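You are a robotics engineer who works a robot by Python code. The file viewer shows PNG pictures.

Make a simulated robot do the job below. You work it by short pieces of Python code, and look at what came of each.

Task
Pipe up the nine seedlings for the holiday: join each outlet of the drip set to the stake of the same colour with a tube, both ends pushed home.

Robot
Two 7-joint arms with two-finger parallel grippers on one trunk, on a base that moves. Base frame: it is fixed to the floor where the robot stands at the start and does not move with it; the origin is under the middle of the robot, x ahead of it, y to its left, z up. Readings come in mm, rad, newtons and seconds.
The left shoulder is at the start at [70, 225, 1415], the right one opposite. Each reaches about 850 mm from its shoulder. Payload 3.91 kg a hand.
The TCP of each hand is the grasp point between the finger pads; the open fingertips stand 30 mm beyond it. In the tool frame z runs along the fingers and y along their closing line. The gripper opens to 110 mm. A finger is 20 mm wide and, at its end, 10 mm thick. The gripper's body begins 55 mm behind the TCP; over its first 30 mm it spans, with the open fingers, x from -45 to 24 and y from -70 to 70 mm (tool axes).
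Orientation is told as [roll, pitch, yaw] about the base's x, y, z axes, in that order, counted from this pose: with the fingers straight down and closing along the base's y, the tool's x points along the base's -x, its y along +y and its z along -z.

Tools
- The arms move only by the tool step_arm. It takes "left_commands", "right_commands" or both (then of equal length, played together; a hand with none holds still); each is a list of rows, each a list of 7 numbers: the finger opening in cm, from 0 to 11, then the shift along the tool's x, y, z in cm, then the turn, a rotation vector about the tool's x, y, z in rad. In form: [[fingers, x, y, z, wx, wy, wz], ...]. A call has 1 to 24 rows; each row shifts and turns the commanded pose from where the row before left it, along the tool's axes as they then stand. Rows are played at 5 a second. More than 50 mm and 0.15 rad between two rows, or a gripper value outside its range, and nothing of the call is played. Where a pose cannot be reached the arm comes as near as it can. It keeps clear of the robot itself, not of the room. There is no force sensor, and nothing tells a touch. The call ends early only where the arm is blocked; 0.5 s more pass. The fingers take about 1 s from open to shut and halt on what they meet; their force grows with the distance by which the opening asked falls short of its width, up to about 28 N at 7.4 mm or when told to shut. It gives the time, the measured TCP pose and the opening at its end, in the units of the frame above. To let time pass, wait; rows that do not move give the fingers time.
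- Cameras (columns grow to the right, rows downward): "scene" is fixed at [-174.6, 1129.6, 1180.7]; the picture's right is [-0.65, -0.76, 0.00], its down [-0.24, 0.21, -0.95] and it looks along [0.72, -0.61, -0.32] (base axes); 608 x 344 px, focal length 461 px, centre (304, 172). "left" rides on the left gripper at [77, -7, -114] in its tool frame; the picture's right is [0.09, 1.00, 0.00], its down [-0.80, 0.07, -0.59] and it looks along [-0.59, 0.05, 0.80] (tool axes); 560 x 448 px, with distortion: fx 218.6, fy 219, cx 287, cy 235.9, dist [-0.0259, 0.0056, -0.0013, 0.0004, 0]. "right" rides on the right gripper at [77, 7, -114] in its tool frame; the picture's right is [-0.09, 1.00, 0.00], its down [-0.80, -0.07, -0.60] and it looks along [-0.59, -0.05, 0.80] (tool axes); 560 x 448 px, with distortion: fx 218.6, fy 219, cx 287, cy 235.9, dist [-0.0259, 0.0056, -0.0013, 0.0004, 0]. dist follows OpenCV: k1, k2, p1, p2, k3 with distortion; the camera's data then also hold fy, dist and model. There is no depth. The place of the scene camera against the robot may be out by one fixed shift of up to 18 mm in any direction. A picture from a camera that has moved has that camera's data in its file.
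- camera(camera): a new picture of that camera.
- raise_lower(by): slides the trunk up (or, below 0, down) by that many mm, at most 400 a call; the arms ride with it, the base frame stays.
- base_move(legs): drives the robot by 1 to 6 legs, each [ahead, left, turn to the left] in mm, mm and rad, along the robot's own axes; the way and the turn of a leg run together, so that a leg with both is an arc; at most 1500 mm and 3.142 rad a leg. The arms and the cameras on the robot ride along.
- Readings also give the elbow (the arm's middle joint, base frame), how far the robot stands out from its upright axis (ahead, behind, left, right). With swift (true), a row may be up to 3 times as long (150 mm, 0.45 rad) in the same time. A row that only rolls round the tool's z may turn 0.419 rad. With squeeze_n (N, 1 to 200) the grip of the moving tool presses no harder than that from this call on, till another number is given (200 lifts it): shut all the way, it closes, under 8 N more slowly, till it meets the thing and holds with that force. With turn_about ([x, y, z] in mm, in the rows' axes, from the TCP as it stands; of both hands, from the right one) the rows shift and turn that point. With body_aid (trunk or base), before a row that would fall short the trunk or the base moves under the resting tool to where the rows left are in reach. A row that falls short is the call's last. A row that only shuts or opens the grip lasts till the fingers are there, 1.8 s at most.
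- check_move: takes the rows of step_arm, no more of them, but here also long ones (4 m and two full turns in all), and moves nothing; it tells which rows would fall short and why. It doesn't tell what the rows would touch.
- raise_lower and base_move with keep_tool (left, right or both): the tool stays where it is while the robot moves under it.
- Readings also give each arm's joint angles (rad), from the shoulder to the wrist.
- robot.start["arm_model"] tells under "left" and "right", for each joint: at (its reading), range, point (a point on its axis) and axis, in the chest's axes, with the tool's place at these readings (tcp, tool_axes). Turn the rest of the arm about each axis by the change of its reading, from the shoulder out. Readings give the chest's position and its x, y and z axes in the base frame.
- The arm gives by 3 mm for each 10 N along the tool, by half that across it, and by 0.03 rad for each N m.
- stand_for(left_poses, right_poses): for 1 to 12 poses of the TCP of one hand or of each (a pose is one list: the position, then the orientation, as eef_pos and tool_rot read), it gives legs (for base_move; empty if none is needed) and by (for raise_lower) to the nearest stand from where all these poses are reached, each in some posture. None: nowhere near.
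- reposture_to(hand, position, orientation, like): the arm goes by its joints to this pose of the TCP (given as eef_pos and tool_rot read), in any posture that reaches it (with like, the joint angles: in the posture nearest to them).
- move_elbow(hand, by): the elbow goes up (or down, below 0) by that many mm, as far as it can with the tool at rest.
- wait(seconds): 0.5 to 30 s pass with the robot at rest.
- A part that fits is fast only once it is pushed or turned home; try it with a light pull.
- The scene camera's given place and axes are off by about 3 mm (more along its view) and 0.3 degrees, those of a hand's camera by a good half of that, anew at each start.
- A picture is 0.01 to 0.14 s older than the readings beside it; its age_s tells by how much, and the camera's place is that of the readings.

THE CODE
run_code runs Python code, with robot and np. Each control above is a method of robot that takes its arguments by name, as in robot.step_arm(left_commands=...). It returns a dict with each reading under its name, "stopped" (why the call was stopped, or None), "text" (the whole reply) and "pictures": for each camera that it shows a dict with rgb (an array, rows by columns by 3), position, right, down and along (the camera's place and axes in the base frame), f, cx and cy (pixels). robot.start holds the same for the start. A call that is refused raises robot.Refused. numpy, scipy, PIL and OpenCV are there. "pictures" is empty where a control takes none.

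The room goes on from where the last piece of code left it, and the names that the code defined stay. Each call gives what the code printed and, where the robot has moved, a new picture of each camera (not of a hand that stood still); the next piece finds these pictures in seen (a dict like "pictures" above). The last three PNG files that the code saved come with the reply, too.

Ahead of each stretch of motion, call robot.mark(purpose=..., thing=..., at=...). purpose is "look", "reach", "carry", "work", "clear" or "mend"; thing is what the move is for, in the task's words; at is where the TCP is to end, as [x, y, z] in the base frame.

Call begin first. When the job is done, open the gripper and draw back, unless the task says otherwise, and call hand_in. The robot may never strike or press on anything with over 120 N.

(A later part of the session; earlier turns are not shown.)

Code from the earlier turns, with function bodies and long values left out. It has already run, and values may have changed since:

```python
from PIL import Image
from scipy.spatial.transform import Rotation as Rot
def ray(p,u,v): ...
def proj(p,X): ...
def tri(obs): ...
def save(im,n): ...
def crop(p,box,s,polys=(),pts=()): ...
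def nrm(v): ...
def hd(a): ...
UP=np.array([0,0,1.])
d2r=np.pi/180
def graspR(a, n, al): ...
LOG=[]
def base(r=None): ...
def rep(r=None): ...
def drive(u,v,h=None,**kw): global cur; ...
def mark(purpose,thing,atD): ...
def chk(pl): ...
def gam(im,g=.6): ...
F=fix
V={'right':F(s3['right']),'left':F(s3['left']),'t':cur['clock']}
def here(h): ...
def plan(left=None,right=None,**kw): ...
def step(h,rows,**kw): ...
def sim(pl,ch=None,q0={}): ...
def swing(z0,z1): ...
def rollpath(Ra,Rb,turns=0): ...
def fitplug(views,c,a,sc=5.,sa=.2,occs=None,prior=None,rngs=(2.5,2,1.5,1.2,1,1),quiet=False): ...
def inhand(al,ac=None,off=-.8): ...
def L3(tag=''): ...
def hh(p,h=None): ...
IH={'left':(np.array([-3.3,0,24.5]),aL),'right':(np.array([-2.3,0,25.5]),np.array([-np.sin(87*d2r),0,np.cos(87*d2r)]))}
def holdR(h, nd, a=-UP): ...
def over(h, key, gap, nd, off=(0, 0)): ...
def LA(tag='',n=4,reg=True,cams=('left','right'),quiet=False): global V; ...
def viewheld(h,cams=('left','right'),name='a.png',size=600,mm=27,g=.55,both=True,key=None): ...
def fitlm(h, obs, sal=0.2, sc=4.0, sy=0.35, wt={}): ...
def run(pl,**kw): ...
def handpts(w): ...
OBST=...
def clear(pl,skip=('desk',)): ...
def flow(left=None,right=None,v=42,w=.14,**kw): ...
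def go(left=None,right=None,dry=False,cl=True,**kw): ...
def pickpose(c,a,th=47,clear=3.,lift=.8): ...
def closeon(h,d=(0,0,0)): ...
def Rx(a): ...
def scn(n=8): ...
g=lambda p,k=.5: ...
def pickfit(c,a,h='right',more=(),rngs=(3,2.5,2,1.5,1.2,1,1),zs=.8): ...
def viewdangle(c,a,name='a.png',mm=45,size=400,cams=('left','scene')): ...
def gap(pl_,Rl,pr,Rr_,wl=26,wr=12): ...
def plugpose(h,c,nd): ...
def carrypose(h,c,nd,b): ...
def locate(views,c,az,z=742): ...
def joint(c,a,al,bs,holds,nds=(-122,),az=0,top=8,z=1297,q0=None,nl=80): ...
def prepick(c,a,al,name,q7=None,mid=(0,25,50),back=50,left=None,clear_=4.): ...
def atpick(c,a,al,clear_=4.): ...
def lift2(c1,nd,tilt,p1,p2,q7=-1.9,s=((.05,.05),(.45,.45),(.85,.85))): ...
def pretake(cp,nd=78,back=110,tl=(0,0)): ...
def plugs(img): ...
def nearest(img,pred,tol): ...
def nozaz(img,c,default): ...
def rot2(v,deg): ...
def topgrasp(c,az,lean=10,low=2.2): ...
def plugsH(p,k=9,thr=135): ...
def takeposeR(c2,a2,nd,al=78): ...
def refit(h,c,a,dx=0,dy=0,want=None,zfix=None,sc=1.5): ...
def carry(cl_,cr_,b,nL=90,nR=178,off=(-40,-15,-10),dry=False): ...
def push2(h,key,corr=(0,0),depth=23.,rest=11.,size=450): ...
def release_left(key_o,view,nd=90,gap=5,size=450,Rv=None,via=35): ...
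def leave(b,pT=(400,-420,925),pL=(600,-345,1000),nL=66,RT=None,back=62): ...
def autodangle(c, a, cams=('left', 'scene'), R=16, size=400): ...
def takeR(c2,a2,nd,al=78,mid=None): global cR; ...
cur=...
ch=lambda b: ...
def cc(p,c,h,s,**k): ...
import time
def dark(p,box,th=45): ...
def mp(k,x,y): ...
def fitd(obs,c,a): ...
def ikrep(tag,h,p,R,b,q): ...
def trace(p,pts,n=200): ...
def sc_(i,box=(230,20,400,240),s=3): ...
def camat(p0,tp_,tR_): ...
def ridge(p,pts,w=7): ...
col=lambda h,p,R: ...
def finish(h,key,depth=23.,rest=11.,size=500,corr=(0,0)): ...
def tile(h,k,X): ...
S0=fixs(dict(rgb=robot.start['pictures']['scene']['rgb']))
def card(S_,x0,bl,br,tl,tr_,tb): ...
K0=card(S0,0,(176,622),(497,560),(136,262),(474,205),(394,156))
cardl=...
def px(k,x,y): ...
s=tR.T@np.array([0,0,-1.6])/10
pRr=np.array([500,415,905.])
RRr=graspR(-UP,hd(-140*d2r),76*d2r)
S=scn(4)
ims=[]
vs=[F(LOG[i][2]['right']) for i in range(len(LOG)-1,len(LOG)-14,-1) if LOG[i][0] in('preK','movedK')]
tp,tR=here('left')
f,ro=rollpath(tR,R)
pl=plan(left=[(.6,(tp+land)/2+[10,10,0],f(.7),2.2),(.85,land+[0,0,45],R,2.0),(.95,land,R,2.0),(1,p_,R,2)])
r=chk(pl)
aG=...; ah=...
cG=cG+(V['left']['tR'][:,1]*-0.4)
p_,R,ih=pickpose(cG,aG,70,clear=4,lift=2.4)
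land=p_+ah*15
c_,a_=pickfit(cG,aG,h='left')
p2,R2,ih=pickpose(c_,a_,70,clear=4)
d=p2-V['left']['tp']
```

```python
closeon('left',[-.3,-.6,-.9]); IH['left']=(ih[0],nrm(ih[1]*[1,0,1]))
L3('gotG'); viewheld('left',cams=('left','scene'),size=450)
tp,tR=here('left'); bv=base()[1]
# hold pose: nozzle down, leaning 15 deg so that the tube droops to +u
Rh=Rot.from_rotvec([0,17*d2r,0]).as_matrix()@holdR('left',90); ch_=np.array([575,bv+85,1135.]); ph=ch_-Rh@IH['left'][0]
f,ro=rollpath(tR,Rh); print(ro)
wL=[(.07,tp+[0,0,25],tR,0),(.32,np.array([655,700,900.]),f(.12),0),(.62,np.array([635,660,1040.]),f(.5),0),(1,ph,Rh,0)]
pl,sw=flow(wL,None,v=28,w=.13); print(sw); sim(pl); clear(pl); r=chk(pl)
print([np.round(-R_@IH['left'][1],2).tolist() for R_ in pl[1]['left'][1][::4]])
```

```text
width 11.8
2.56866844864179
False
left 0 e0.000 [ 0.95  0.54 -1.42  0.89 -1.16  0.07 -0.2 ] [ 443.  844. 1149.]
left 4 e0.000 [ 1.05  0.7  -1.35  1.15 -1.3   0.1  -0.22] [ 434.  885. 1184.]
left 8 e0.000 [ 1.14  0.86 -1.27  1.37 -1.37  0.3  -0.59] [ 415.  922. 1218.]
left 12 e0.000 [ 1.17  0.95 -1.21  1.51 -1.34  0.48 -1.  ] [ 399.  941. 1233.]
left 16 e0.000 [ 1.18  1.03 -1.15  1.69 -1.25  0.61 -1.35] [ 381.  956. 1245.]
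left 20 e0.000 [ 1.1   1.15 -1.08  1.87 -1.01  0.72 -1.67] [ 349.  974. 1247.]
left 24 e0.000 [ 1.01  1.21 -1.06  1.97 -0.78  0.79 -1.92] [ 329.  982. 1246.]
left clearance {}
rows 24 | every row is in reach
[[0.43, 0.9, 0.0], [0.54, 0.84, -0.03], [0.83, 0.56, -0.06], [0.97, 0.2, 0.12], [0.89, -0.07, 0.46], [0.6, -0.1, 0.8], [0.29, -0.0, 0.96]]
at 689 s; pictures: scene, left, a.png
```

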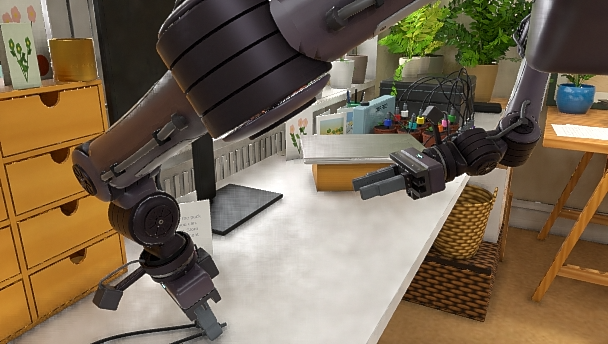

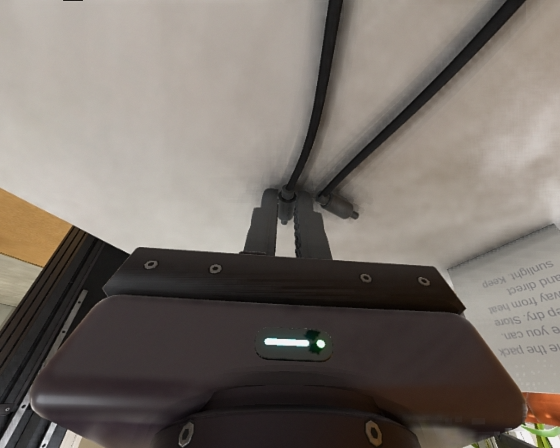

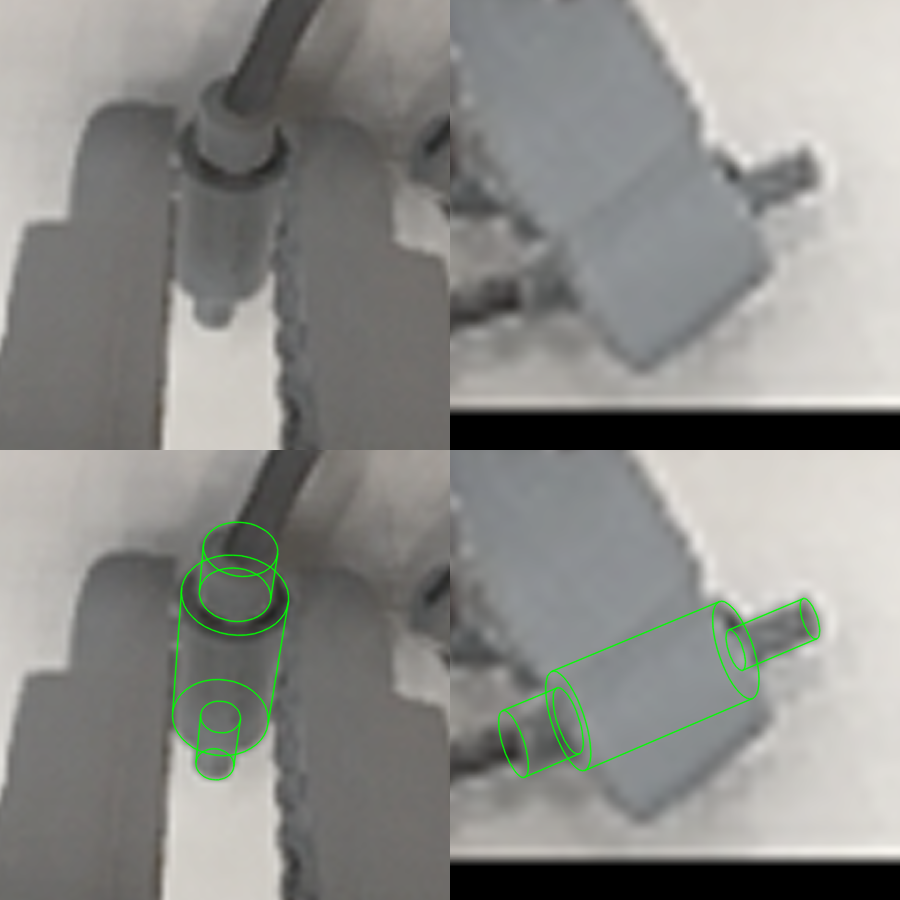

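```python
def leanR(dx,dy,nd):
    dv=nrm([dx,dy,np.sqrt(1-dx*dx-dy*dy)]); return Rot.from_rotvec(swing(UP,dv)).as_matrix()@holdR('left',nd)
Rm=leanR(.4,-.33,100); Rh=leanR(-.2,-.22,90); ph=np.array([662,bv+92,1135.])-Rh@IH['left'][0]
f,ro=rollpath(tR,Rm); print(ro)
wL=[(.06,tp+[0,0,25],tR,0),(.28,np.array([655,700,900.]),f(.15),0),(.55,np.array([652,668,1040.]),f(.6),0),(.78,np.array([655,625,1120.]),Rm,0),(1,ph,Rh,0)]
pl,sw=flow(wL,None,v=28,w=.14); print(sw); sim(pl); clear(pl); r=chk(pl)
print([np.round(-R_@IH['left'][1],2).tolist() for R_ in pl[1]['left'][1][::3]])
print(min(int(gap(a,b,*here('right'),12,30).split()[0]) for a,b in zip(*pl[1]['left'])))
if 'every row' in r['text']:
    mark('carry','tube, held up by one plug',ph); run(pl,**({'swift':True} if sw else {}))
    time.sleep(3); L3('hangG'); save(crop(g(V['scene'],.6),(150,0,400,330),3),'a.png')
```

```text
2.36147796911243
True
left 0 e0.000 [ 0.95  0.54 -1.42  0.89 -1.16  0.07 -0.2 ] [ 443.  844. 1149.]
left 4 e0.000 [ 1.06  0.71 -1.35  1.17 -1.3   0.08 -0.24] [ 434.  888. 1186.]
left 8 e0.000 [ 1.17  0.86 -1.29  1.4  -1.37  0.25 -0.68] [ 417.  923. 1225.]
left 12 e0.000 [ 1.26  0.92 -1.26  1.52 -1.37  0.39 -1.16] [ 410.  936. 1247.]
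left 16 e0.000 [ 1.33  0.95 -1.24  1.6  -1.33  0.5  -1.64] [ 408.  940. 1262.]
left 20 e0.000 [ 1.33  0.99 -1.2   1.68 -1.18  0.59 -2.09] [ 398.  948. 1266.]
left 24 e0.000 [ 1.27  1.07 -1.16  1.81 -0.94  0.54 -2.36] [ 376.  962. 1261.]
left clearance {}
rows 24 | every row is in reach
[[0.43, 0.9, 0.0], [0.48, 0.88, -0.0], [0.74, 0.67, -0.02], [0.93, 0.36, 0.08], [0.96, 0.04, 0.29], [0.8, -0.22, 0.56], [0.5, -0.33, 0.8], [0.1, -0.29, 0.95], [-0.2, -0.22, 0.95]]
252
at 697 s; pictures: scene, left, a.png
```

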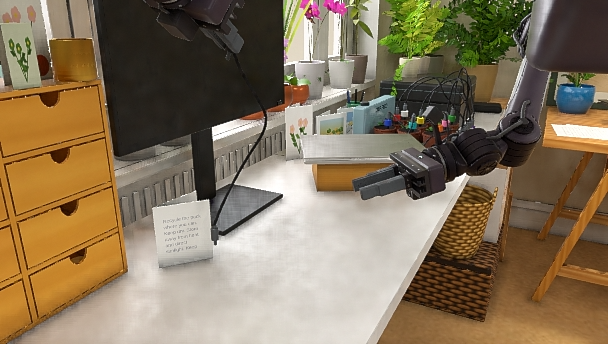

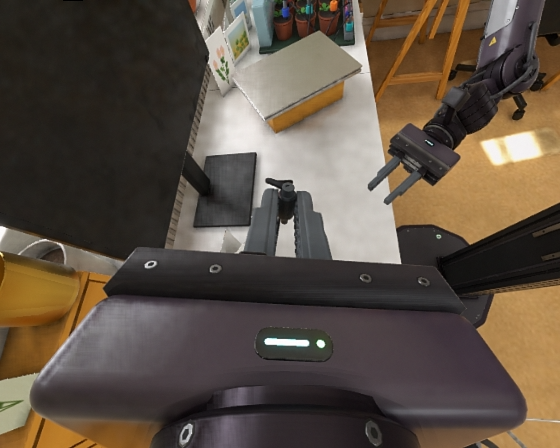

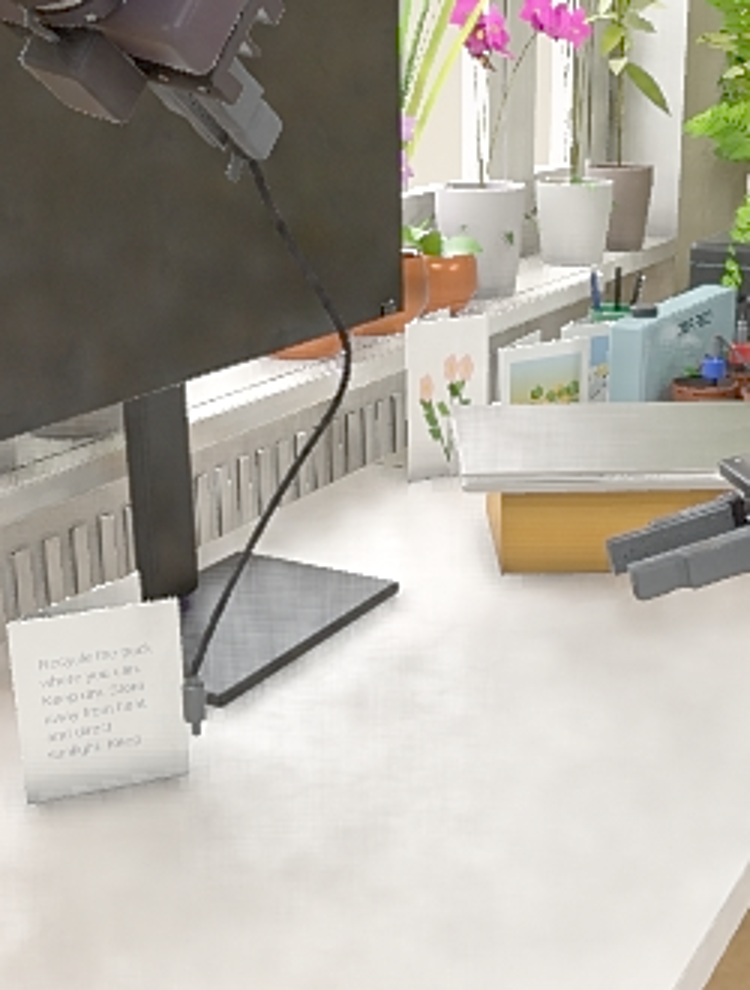

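```python
L3('hangG2')
save(np.hstack([crop(g(V['right'],.8),(220,0,420,230),4),crop(V['scene'],(135,160,250,275),8,cardl(K0))]),'b.png')
o,d=ray(V['scene'],150+195/3-.3,700/3-.3)
for v_ in(540,570,600): X=o+d*(v_-o[1])/d[1]; print(X,np.round(proj(V['right'],X)))
```

```text
[740.8 540.  811.3] [324. 146.]
[715.7 570.  830.4] [301. 137.]
[690.7 600.  849.5] [276. 127.]
at 697 s; pictures: b.png
```

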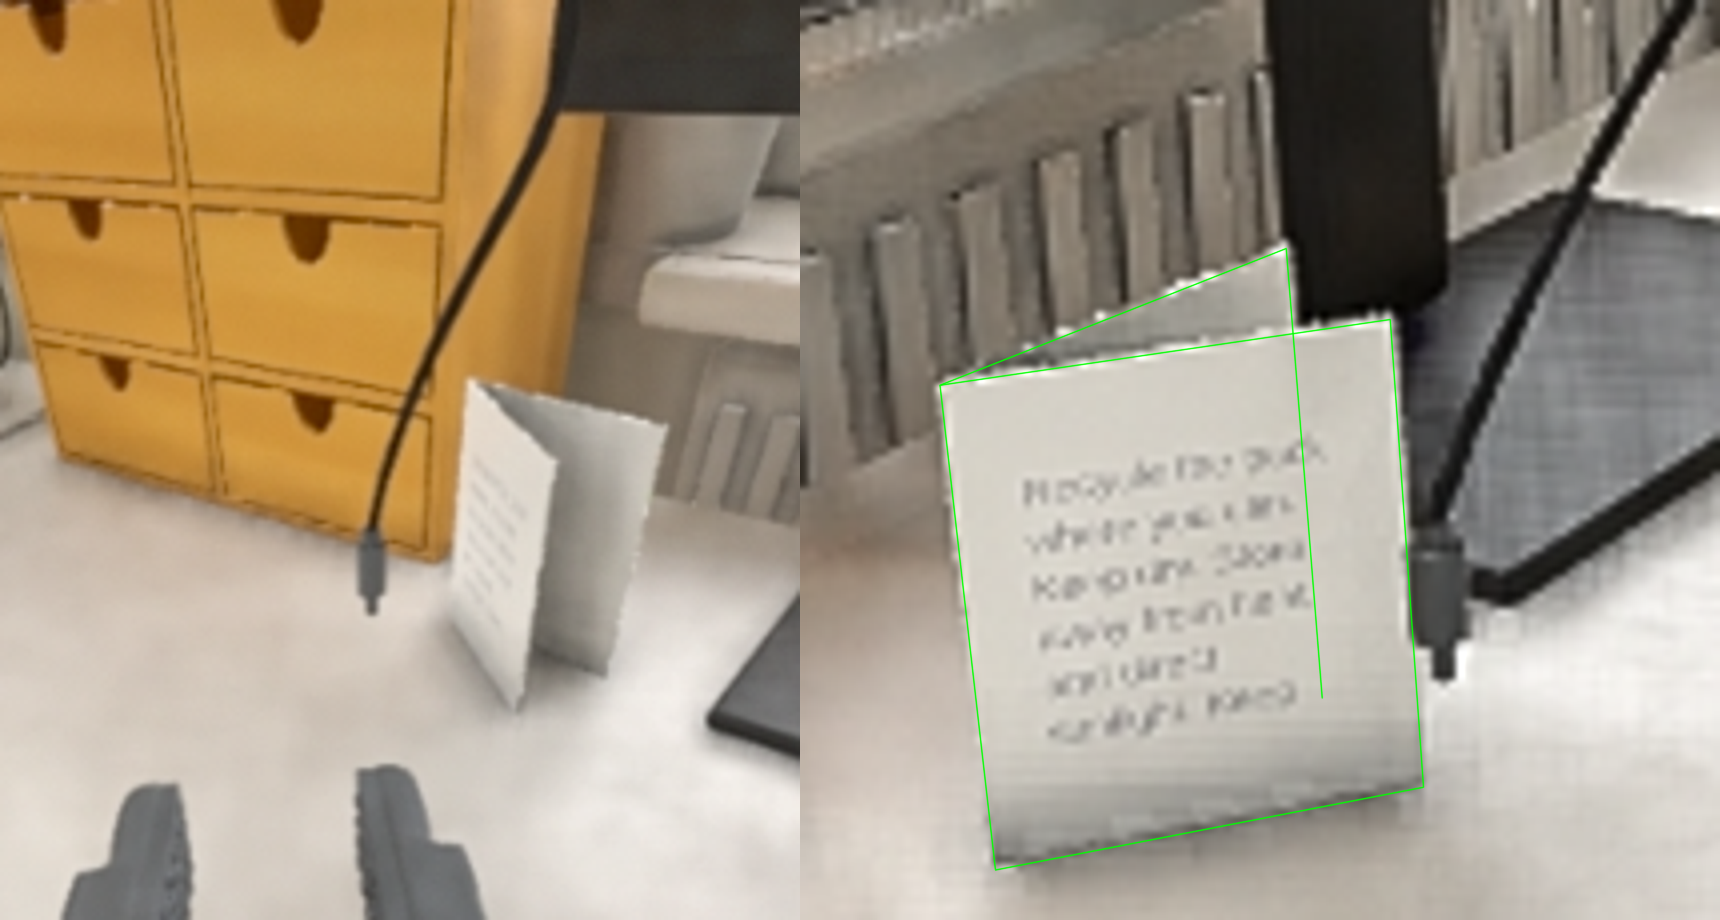

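```python
c0,e=tri([(V['right'],220+371/4-.4,570/4-.4),(V['scene'],135+640/8-.44,160+595/8-.44)]); print(c0,e)
c2,a2=autodangle(c0,-UP,cams=('right','scene'),R=5)
Rd=trace(0,np.array([(568,0),(558,100),(530,170),(480,260),(430,355),(392,450),(372,530)])/4+[220-.4,-.4]); TP=[]
for x,y in[(346,345),(335,405),(295,470),(250,555),(215,630)]:
    b=min([tri([(V['scene'],150+x/3-.3,y/3-.3),(V['right'],*l)]) for l in Rd],key=lambda r:sum(r[1])); TP.append(b[0]); print(b)
TP=np.array(TP); tr,trR=here('right')
for nd in(-140,-155,-170,178):
    g2,Rg,cR=takeposeR(c2,a2,nd,78); f,_=rollpath(trR,Rg); pre=g2-Rg[:,2]*40
    ds=[int(min(np.linalg.norm(handpts(30)@R_.T+p__-X,axis=1).min() for X in TP)) for p__,R_ in[(tr+(pre-tr)*s,f(s)) for s in(.5,.75,1)]+[(g2,Rg)]]
    print(nd,ds); ikrep('take','right',g2,Rg,base(),cur['right_joint angles']); clear(({}, {'right':([g2],[Rg])}),skip=())
```

```text
[728.5 555.2 819.1] [0.0, 0.0]
coarse [729.7 555.2 819.2] [0.3, 0.3]
plug [729.1 555.5 819.9] [ 0.012 -0.024 -1.   ] sd [0.17, 0.15, 0.24] [0.013, 0.014] bias [-0.13, 0.01] n [84, 91] rms 0.50
(array([ 676.2,  467.1, 1001.4]), [12.5, 12.5])
(array([682.5, 471.5, 979.8]), [0.0, 0.0])
(array([696.9, 492.7, 945.1]), [0.1, 0.1])
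(array([708.7, 522.8, 901.6]), [0.1, 0.1])
(array([719.9, 543.8, 861.6]), [0.1, 0.1])
-140 [100, 63, 28, 35]
take     right e0.000 m0.71 [0.57, 0.32, -1.51, 1.12, 0.49, 0.02, -2.29] [ 384.  185. 1056.]
right clearance {'card': '44@0', 'desk': '61@0'}
-155 [103, 66, 28, 33]
take     right e0.000 m0.59 [0.47, 0.19, -1.45, 1.08, 0.7, -0.17, -2.38] [ 363.  222. 1035.]
right clearance {'card': '44@0', 'desk': '60@0'}
-170 [104, 67, 29, 32]
take     right e0.000 m0.39 [0.4, -0.02, -1.4, 0.9, 0.93, -0.27, -2.46] [ 346.  284. 1026.]
right clearance {'card': '46@0', 'desk': '60@0'}
178 [104, 66, 30, 31]
take     right e0.000 m0.15 [0.4, -0.25, -1.36, 0.59, 1.09, -0.31, -2.43] [ 339.  353. 1039.]
right clearance {'card': '49@0', 'desk': '59@0'}
at 697 s; pictures: a.png
```

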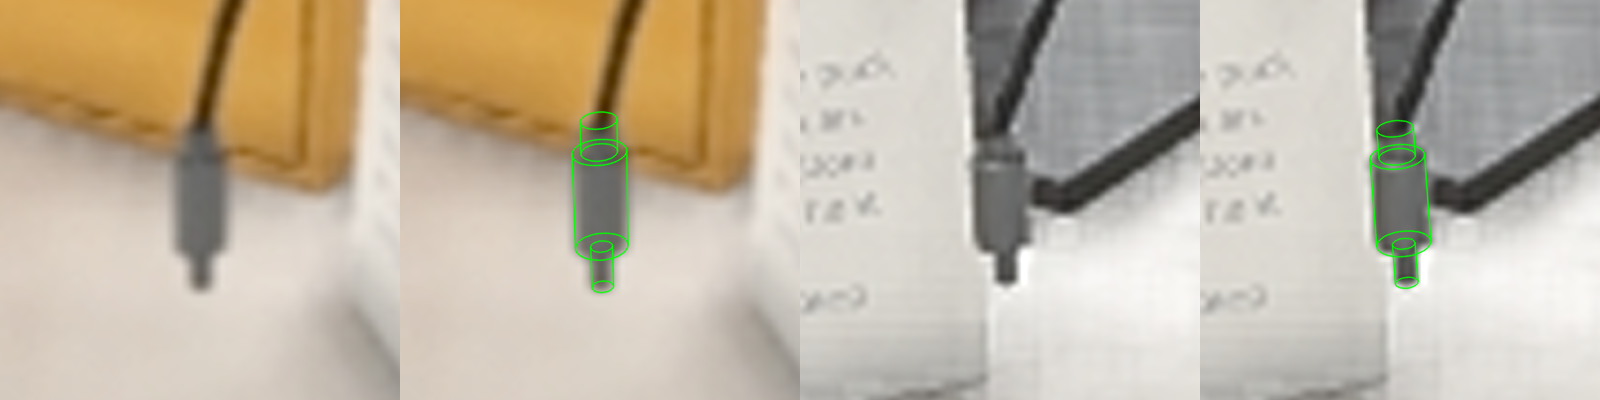

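```python
g2,Rg,cR=takeposeR(c2,-UP,-152,78); oldR=V['right']; mark('reach','hanging plug of the tube',g2)
ok=go(None,[(.72,g2-Rg[:,2]*50+[0,0,-2],Rg,3.2),(1,g2,Rg,2.8)],v=24,w=.1)
time.sleep(.5); L3('atgG'); p=V['right']
c3,a3=fitplug([p],c2,a2,sc=1.5,sa=.04,occs=[dict(hand=(p['tp'],p['tR'],p['w']),hulls=hh(p))],rngs=(5,4,3,2.5,2,1.5,1.2,1,1)); viewdangle(c3,a3,mm=30,cams=('right','scene'))
ih=p['tR'].T@(c3-p['tp']); d=p['tR']@(ih-cR); print('in tool',ih,'want',cR,'move',d)
```

```text
right clearance {'card': '43@13'}
rows 13 | every row is in reach
plug [728.9 560.9 819.7] [ 0.05   0.029 -0.998] sd [0.86, 0.56, 0.9] [0.01, 0.006] bias [-0.01] n [80] rms 0.63
in tool [-3.8 -5.2 26.5] want [-3.7  0.  24.1] move [-0.4  5.7 -0.6]
at 700 s; pictures: scene, right, a.png
```

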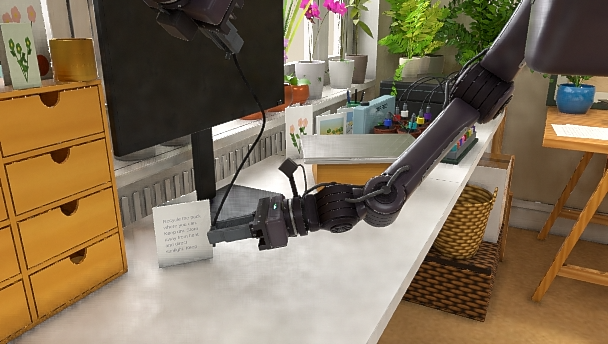

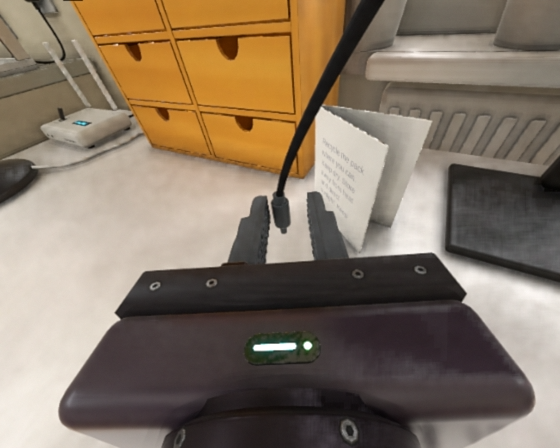

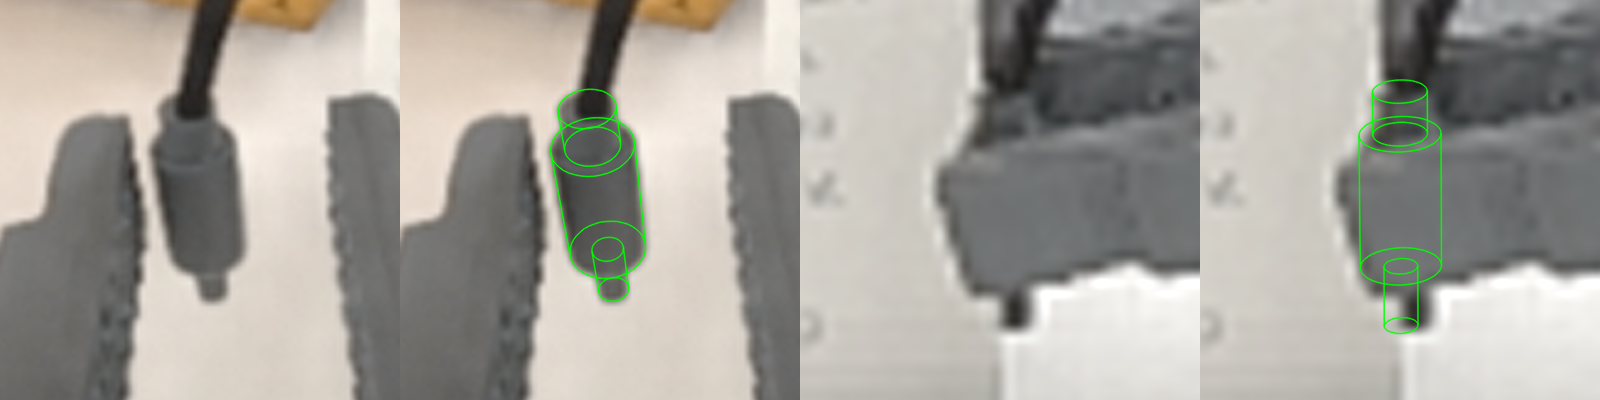

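```python
tp,tR=here('right'); s=np.array([.3,-5.2,.5])/10
step('right',[[2.6,*s,0,0,0],[0,0,0,0,0,0,0]]); print('width',cur['right_gripper_width'])
IH['right']=(cR+[0,0,.4],inhand(76*d2r)[1])
L3('gotGR'); viewheld('right',cams=('right','scene'),size=450)
for bO in[(61,-175,-0.381),(61,-150,-0.381)]:
    print(bO); qL=cur['left_joint angles']; qR=cur['right_joint angles']
    qL=ikrep('carry','left',*plugpose('left',(690,-235,985),97),bO,qL)
    qL=ikrep('stake','left',*over('left','s_orange',-20,100),bO,qL)
    qR=ikrep('carry','right',*plugpose('right',(437,-235,925),192),bO,qR)
    qR=ikrep('wait','right',*plugpose('right',(420,-350,850),183),bO,qR)
    qR=ikrep('outlet','right',*over('right','o_orange',-20,180),bO,qR)
for nd in(90,100):
    ps,Rs=over('left','s_orange',-13,nd); clear(({}, {'left':([ps],[Rs])}))
    for w in[(420,-350,850),(420,-380,850),(400,-365,860)]: print(nd,w,gap(ps,Rs,*plugpose('right',w,180),12,12))
```

```text
width 11.6
(61, -175, -0.381)
carry    left e0.000 m0.85 [0.92, 1.07, -1.32, 1.48, -0.28, 0.55, -2.16] [ 427.  194. 1207.]
stake    left e0.000 m0.68 [0.63, 0.68, -1.41, 1.43, 0.04, 0.19, -2.32] [ 411.  115. 1104.]
carry    right e0.000 m0.16 [0.31, 0.52, -1.68, 1.94, 0.96, -0.37, -2.84] [  68. -562. 1040.]
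wait     right e0.000 m0.40 [0.25, 0.68, -1.65, 1.77, 1.02, -0.21, -2.6] [  34. -593. 1060.]
outlet   right e0.000 m0.56 [0.31, 0.47, -1.55, 1.39, 0.9, -0.19, -2.42] [  78. -550. 1035.]
(61, -150, -0.381)
carry    left e0.000 m0.85 [0.93, 1.01, -1.31, 1.46, -0.29, 0.5, -2.16] [ 434.  206. 1199.]
stake    left e0.000 m0.67 [0.65, 0.62, -1.41, 1.39, 0.02, 0.17, -2.33] [ 414.  121. 1097.]
carry    right e0.000 m0.21 [0.33, 0.6, -1.66, 1.97, 0.92, -0.36, -2.79] [  61. -557. 1053.]
wait     right e0.000 m0.45 [0.27, 0.74, -1.64, 1.79, 0.99, -0.19, -2.55] [  29. -582. 1072.]
outlet   right e0.000 m0.59 [0.33, 0.52, -1.54, 1.4, 0.88, -0.17, -2.38] [  74. -540. 1043.]
left clearance {'books': '42@0', 'pots': '-10@0'}
90 (420, -350, 850) 79 L[-22.0, 65.0, -58.0] R[10.0, -16.0, 30.0]
90 (420, -380, 850) 97 L[24.0, 65.0, -58.0] R[10.0, -16.0, 30.0]
90 (400, -365, 860) 100 L[24.0, 65.0, -58.0] R[10.0, -16.0, 30.0]
left clearance {'books': '44@0', 'pots': '-10@0'}
100 (420, -350, 850) 60 L[-22.0, 65.0, -58.0] R[10.0, -16.0, 30.0]
100 (420, -380, 850) 81 L[24.0, 65.0, -58.0] R[10.0, -16.0, 30.0]
100 (400, -365, 860) 85 L[24.0, 65.0, -58.0] R[10.0, -16.0, 30.0]
at 702 s; pictures: scene, right, a.png
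```

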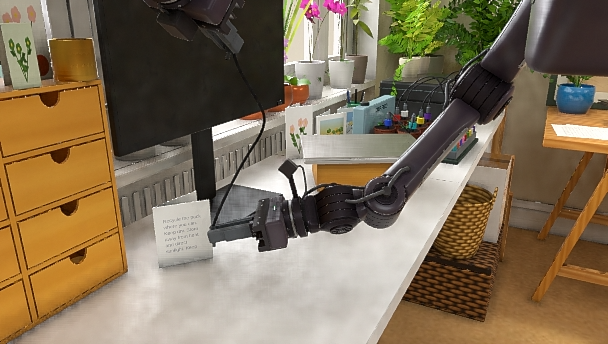

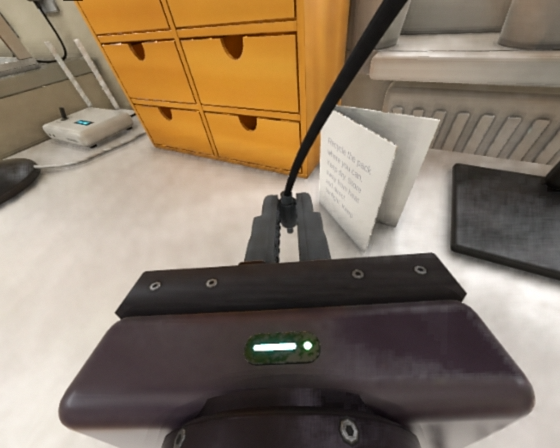

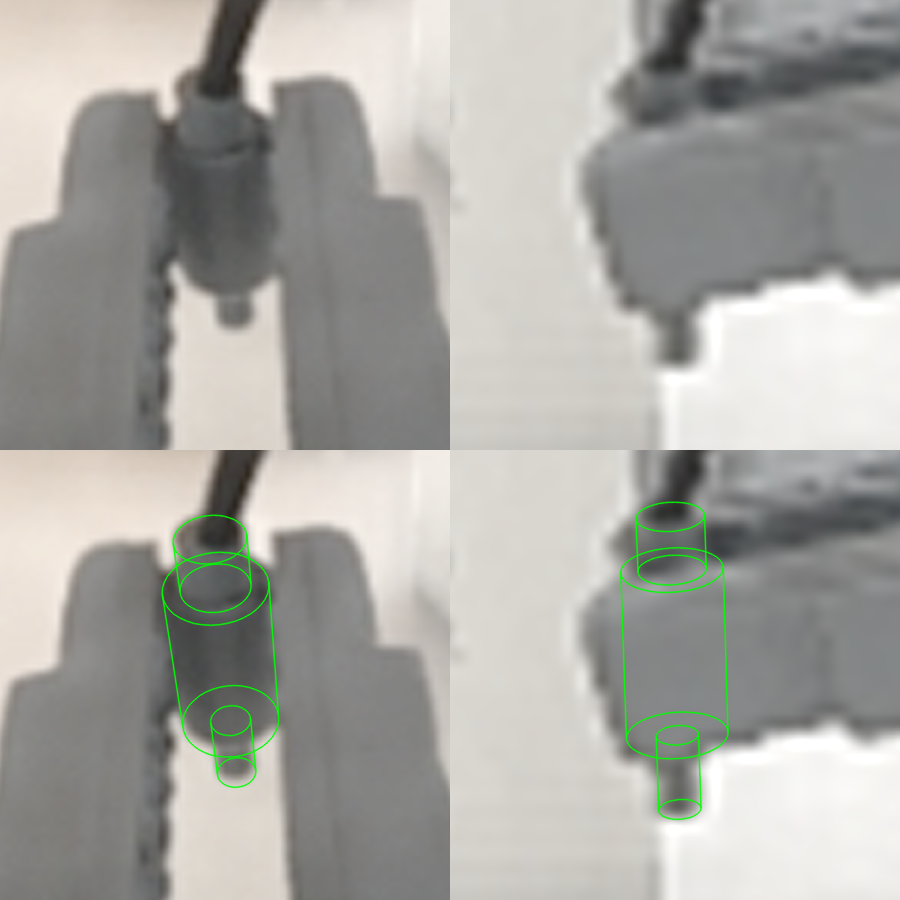

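```python
bO=(61,-170,-.381); cl_=(680,-232,992); cr_=(425,-240,930)
pl_,Rl=carrypose('left',cl_,95,bO); pr,Rr_=carrypose('right',cr_,192,bO); tr,trR=here('right'); tp,tR=here('left'); fr,_=rollpath(trR,Rr_); fl,_=rollpath(tR,Rl); print(pl_,pr)
wL=[(.45,tp+(pl_-tp)*[.25,.4,.35],fl(.4),0),(1,pl_,Rl,0)]; wR=[(.45,tr+(pr-tr)*[.5,.5,.6],fr(.4),0),(1,pr,Rr_,0)]
pl,sw=flow(wL,wR,v=24,w=.09)
ch_=[int(np.linalg.norm(col('left',a,b)-col('right',c,d))) for a,b,c,d in zip(*pl[1]['left'],*pl[1]['right'])]; print(ch_)
gs=[int(gap(a,b,c,d,12,12).split()[0]) for a,b,c,d in zip(*pl[1]['left'],*pl[1]['right'])]; print(gs)
mark('carry','tube to the orange stake',plugpose('left',cl_,95)[0])
if max(ch_)<=ch_[0]+2 and min(gs)>60: ok=go(wL,wR,v=24,w=.09)
L3('carryG'); save(crop(g(V['scene'],.6),(100,30,430,300),4),'a.png')
```

```text
[ 739.2  682.9 1004.5] [499.1 543.  939.5]
[319, 312, 296, 273, 251, 232, 216, 205, 201, 207, 221, 240, 254, 262]
[177, 173, 168, 163, 163, 169, 183, 178, 173, 178, 184, 190, 197, 202]
left clearance {}
right clearance {'card': '62@0'}
rows 13 | every row is in reach
off left [ 2.  -1.9  2.9] 0.004
at 705 s; pictures: scene, right, left, a.png
```

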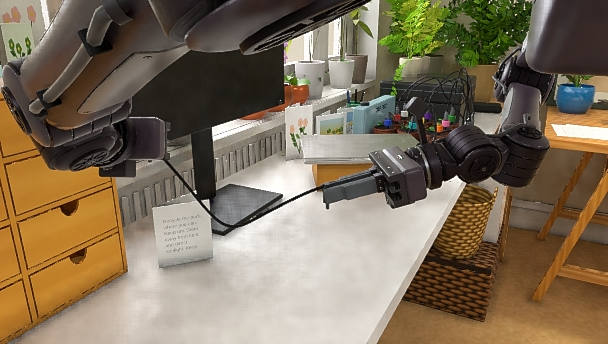

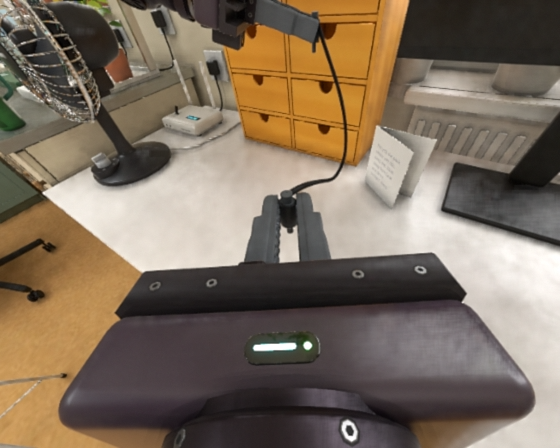

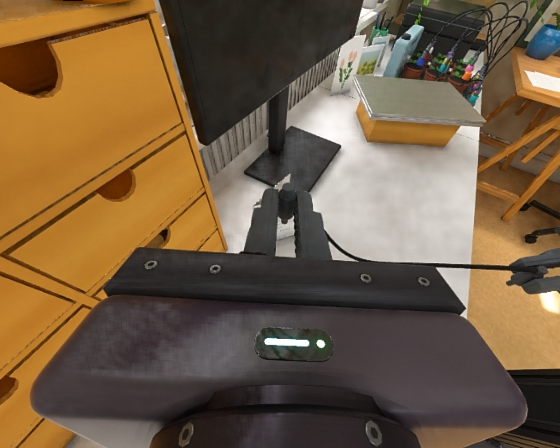

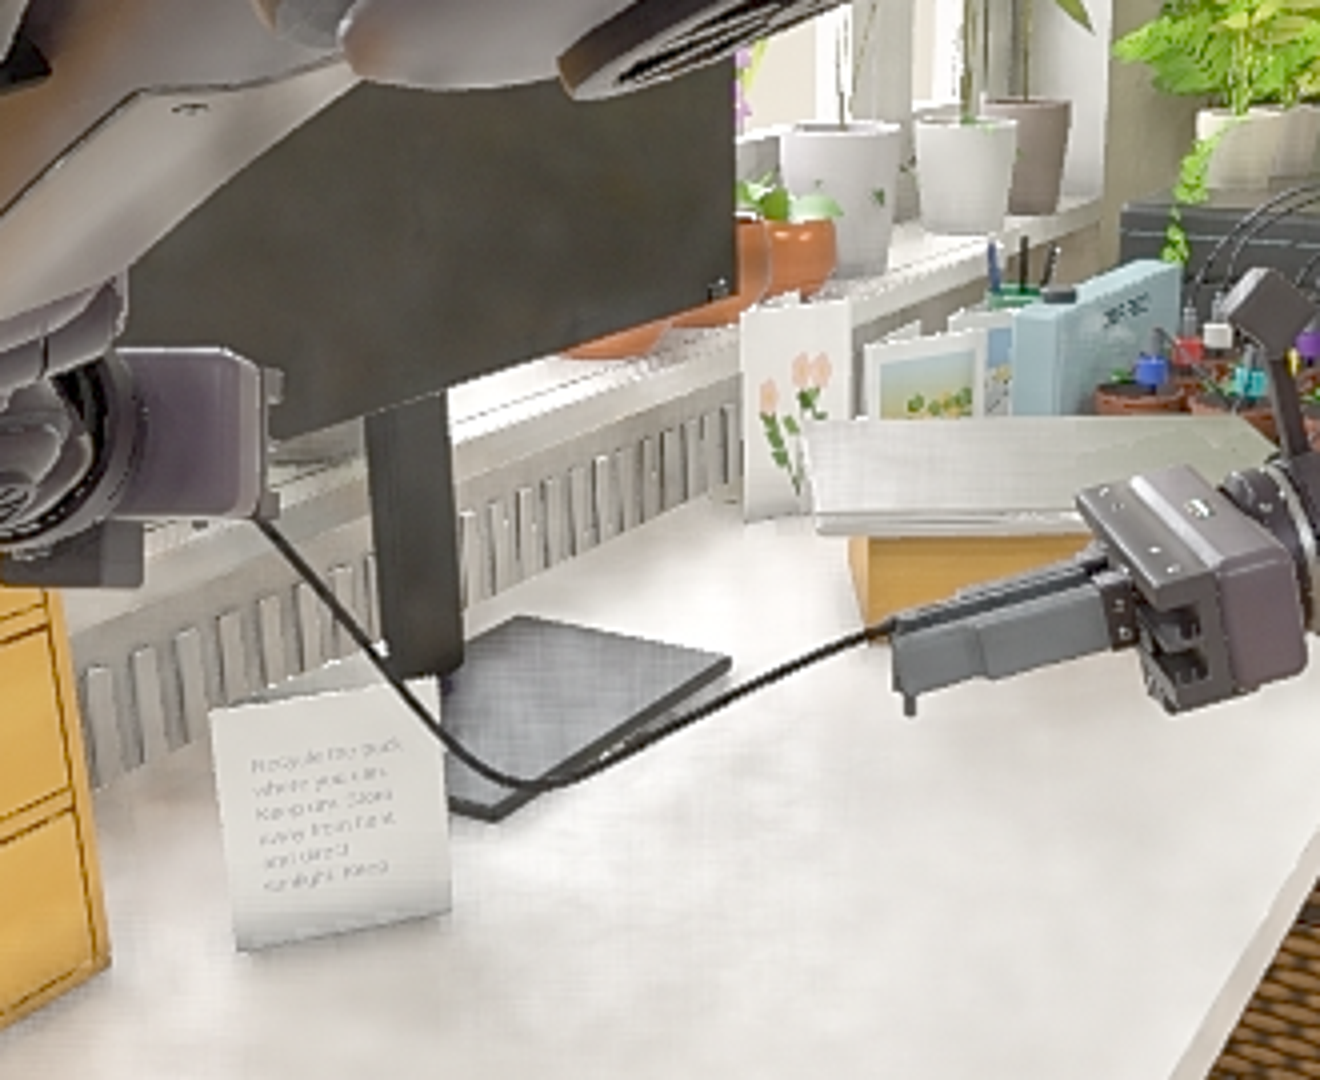

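```python
Rd=trace(0,[(296,190),(315,183),(333,177),(343,160),(346,130),(340,95),(330,62)])
b=min([tri([(V['scene'],100+535/4-.4,30+786/4-.4),(V['right'],*l)]) for l in Rd],key=lambda r:sum(r[1])); print(b)
if b[0][2]>854:
    mark('carry','tube to the orange stake',plugpose('left',cl_,95)[0])
    drive(*bO); rep(); LA('trayO')
    viewheld('left',size=450,name='a.png'); viewheld('right',size=450,name='b.png')
    save(np.hstack([np.array(Image.fromarray(gam(V[k]['rgb'],.7)[0:300,200:560]).resize((900,750),Image.BICUBIC)) for k in('left','right')]),'c.png')
```

```text
(array([668.3, 580.8, 858.1]), [0.2, 0.2])
left [ 672.1 -212.  1006.9] z [ 0.08 -0.93 -0.35] w 11.7 q [0.977, 1.101, -1.37, 1.538, -0.262, 0.545, -2.136] el [ 426.6  202.8 1216.6]
right [ 396.5 -250.3  938.6] z [ 0.95  0.19 -0.24] w 11.6 q [0.319, 0.574, -1.709, 1.993, 0.988, -0.354, -2.847] el [  52.3 -570.8 1049.3]
base [52.582, -170.033, -0.393] chest z 1298.6 stopped None t 709.3
left reg [-0.79, 0.87, -1.34, -0.39, 0.86, 0.94, -0.11] inliers 484 / 535 rms 0.29 16
right reg [-0.06, -0.63, -0.86, 1.28, -1.33, -0.23, -0.05] inliers 427 / 472 rms 0.35 14
at 709 s; pictures: scene, right, left, a.png, b.png, c.png
```

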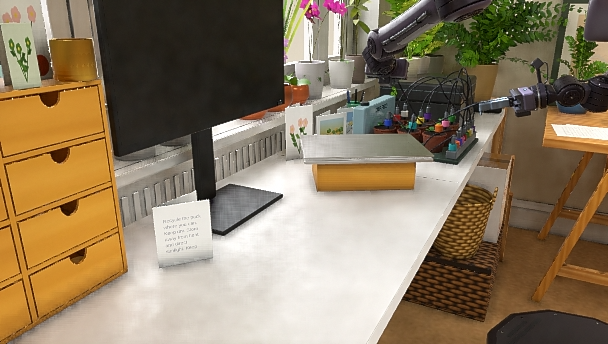

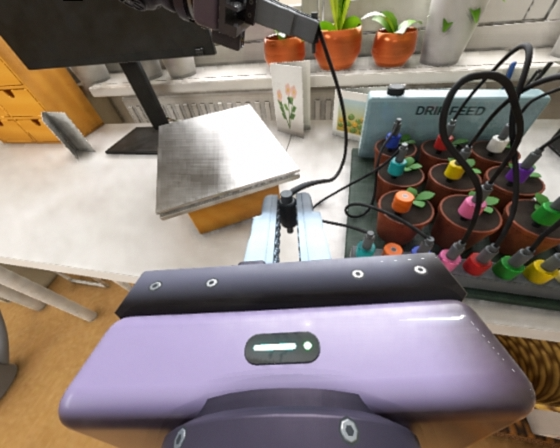

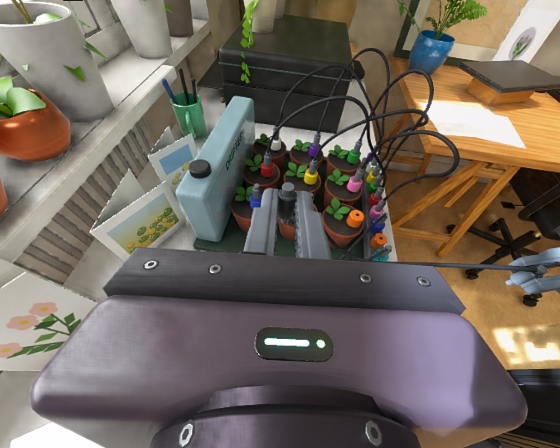

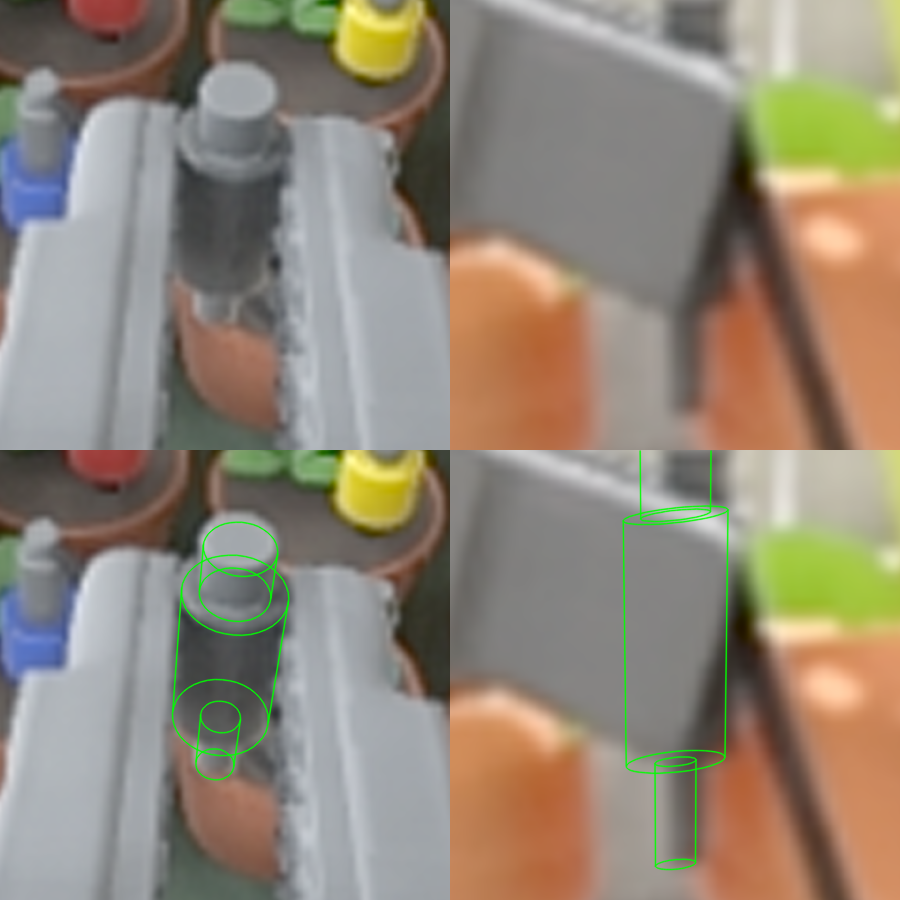

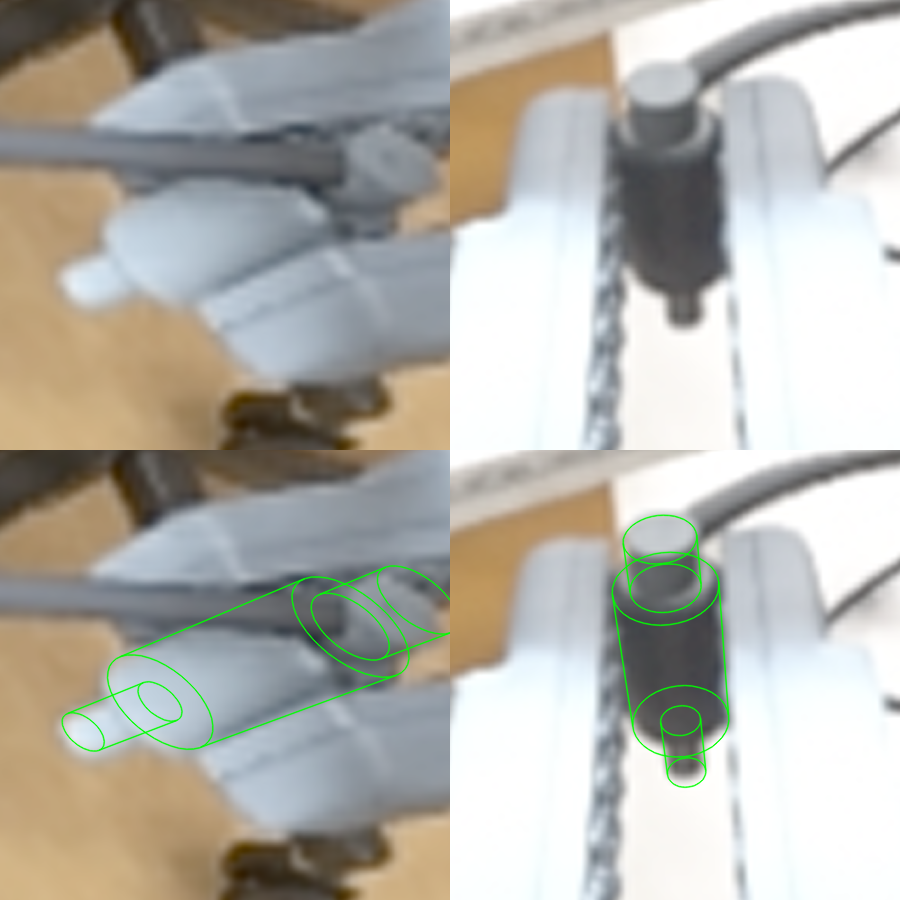

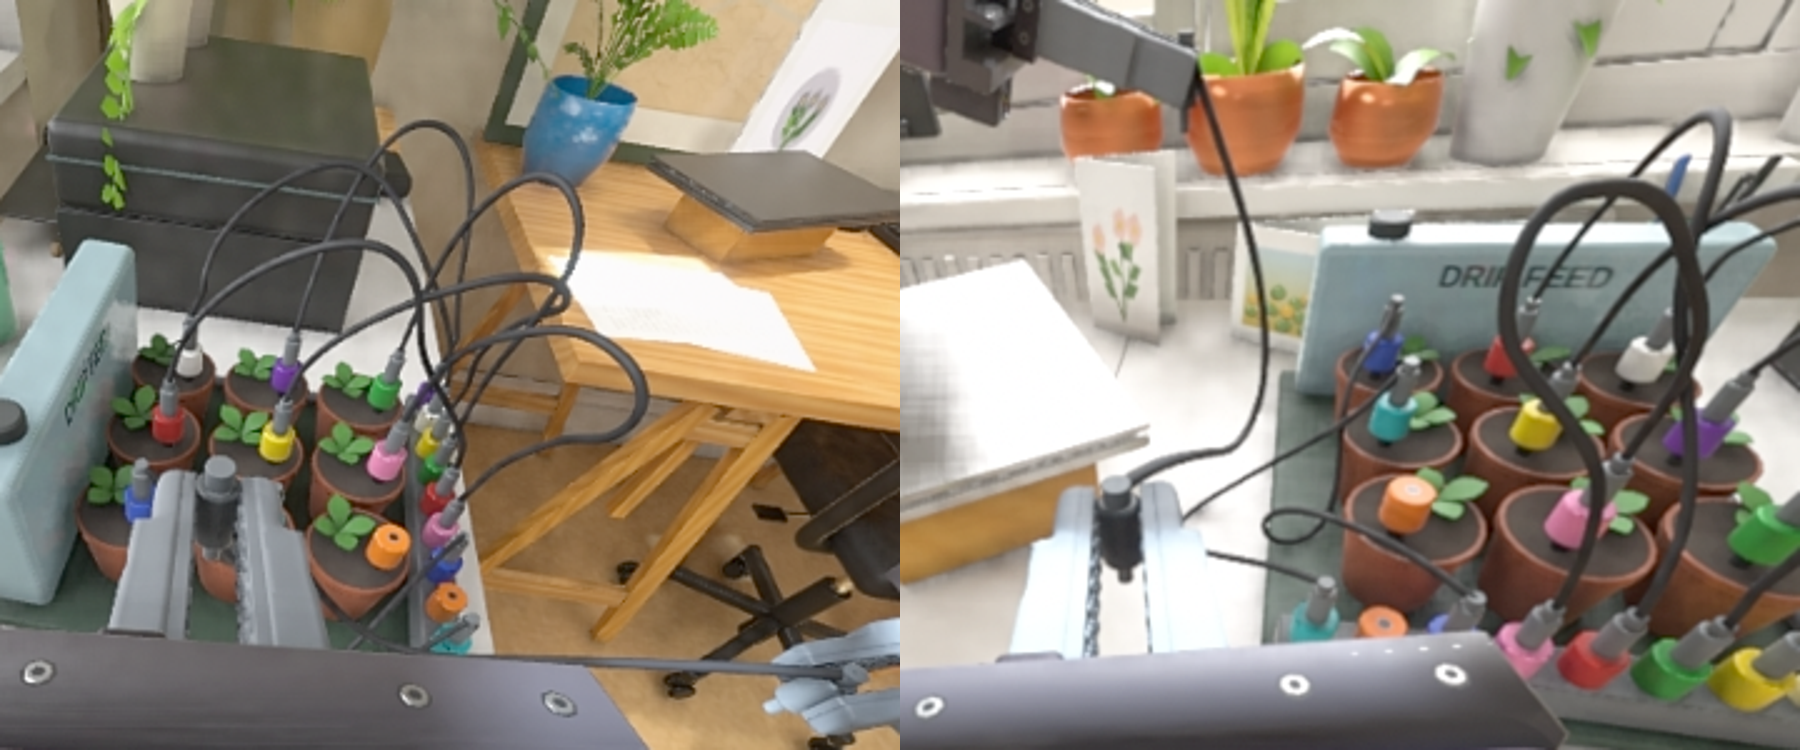

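```python
fitlm('left',{'left':{'top':(238,88),'ring':(232,171),'bot':(220,293),'tip':(216,320)},'right':{'tip':(237,412),'bot':(238,316)}},sal=.06)
fitlm('right',{'right':{'top':(213,86),'ring':(216,158),'bot':(229,293),'tip':(235,326)},'left':{'top':(390,160),'tip':(68,294)}},sal=.06)
viewheld('left',size=500,name='a.png',mm=30); viewheld('right',size=450,name='b.png')
c,a=IH['left']; print('axis crosses the tip plane at s=%.1f'%((30-c[2])/a[2]),'rear edge at s=%.1f'%((9.6-c[0])/a[0]))
```

```text
left in hand [-1.6  0.1 30.3] alpha 70.4 ay 0.010 shoulder beyond pad 3.6 res [0.2, 1.1, -0.1, -0.7, -0.2, -0.1, -0.0, -0.4, -0.2, 0.2, -0.2, 0.0]
right in hand [-3.  -0.2 26. ] alpha 77.1 ay -0.009 shoulder beyond pad 3.7 res [-0.6, 0.1, 0.1, -0.1, 0.2, 0.2, -0.2, -0.0, -0.0, -0.5, -0.1, -0.5]
axis crosses the tip plane at s=-0.9 rear edge at s=-11.9
at 709 s; pictures: a.png, b.png
```

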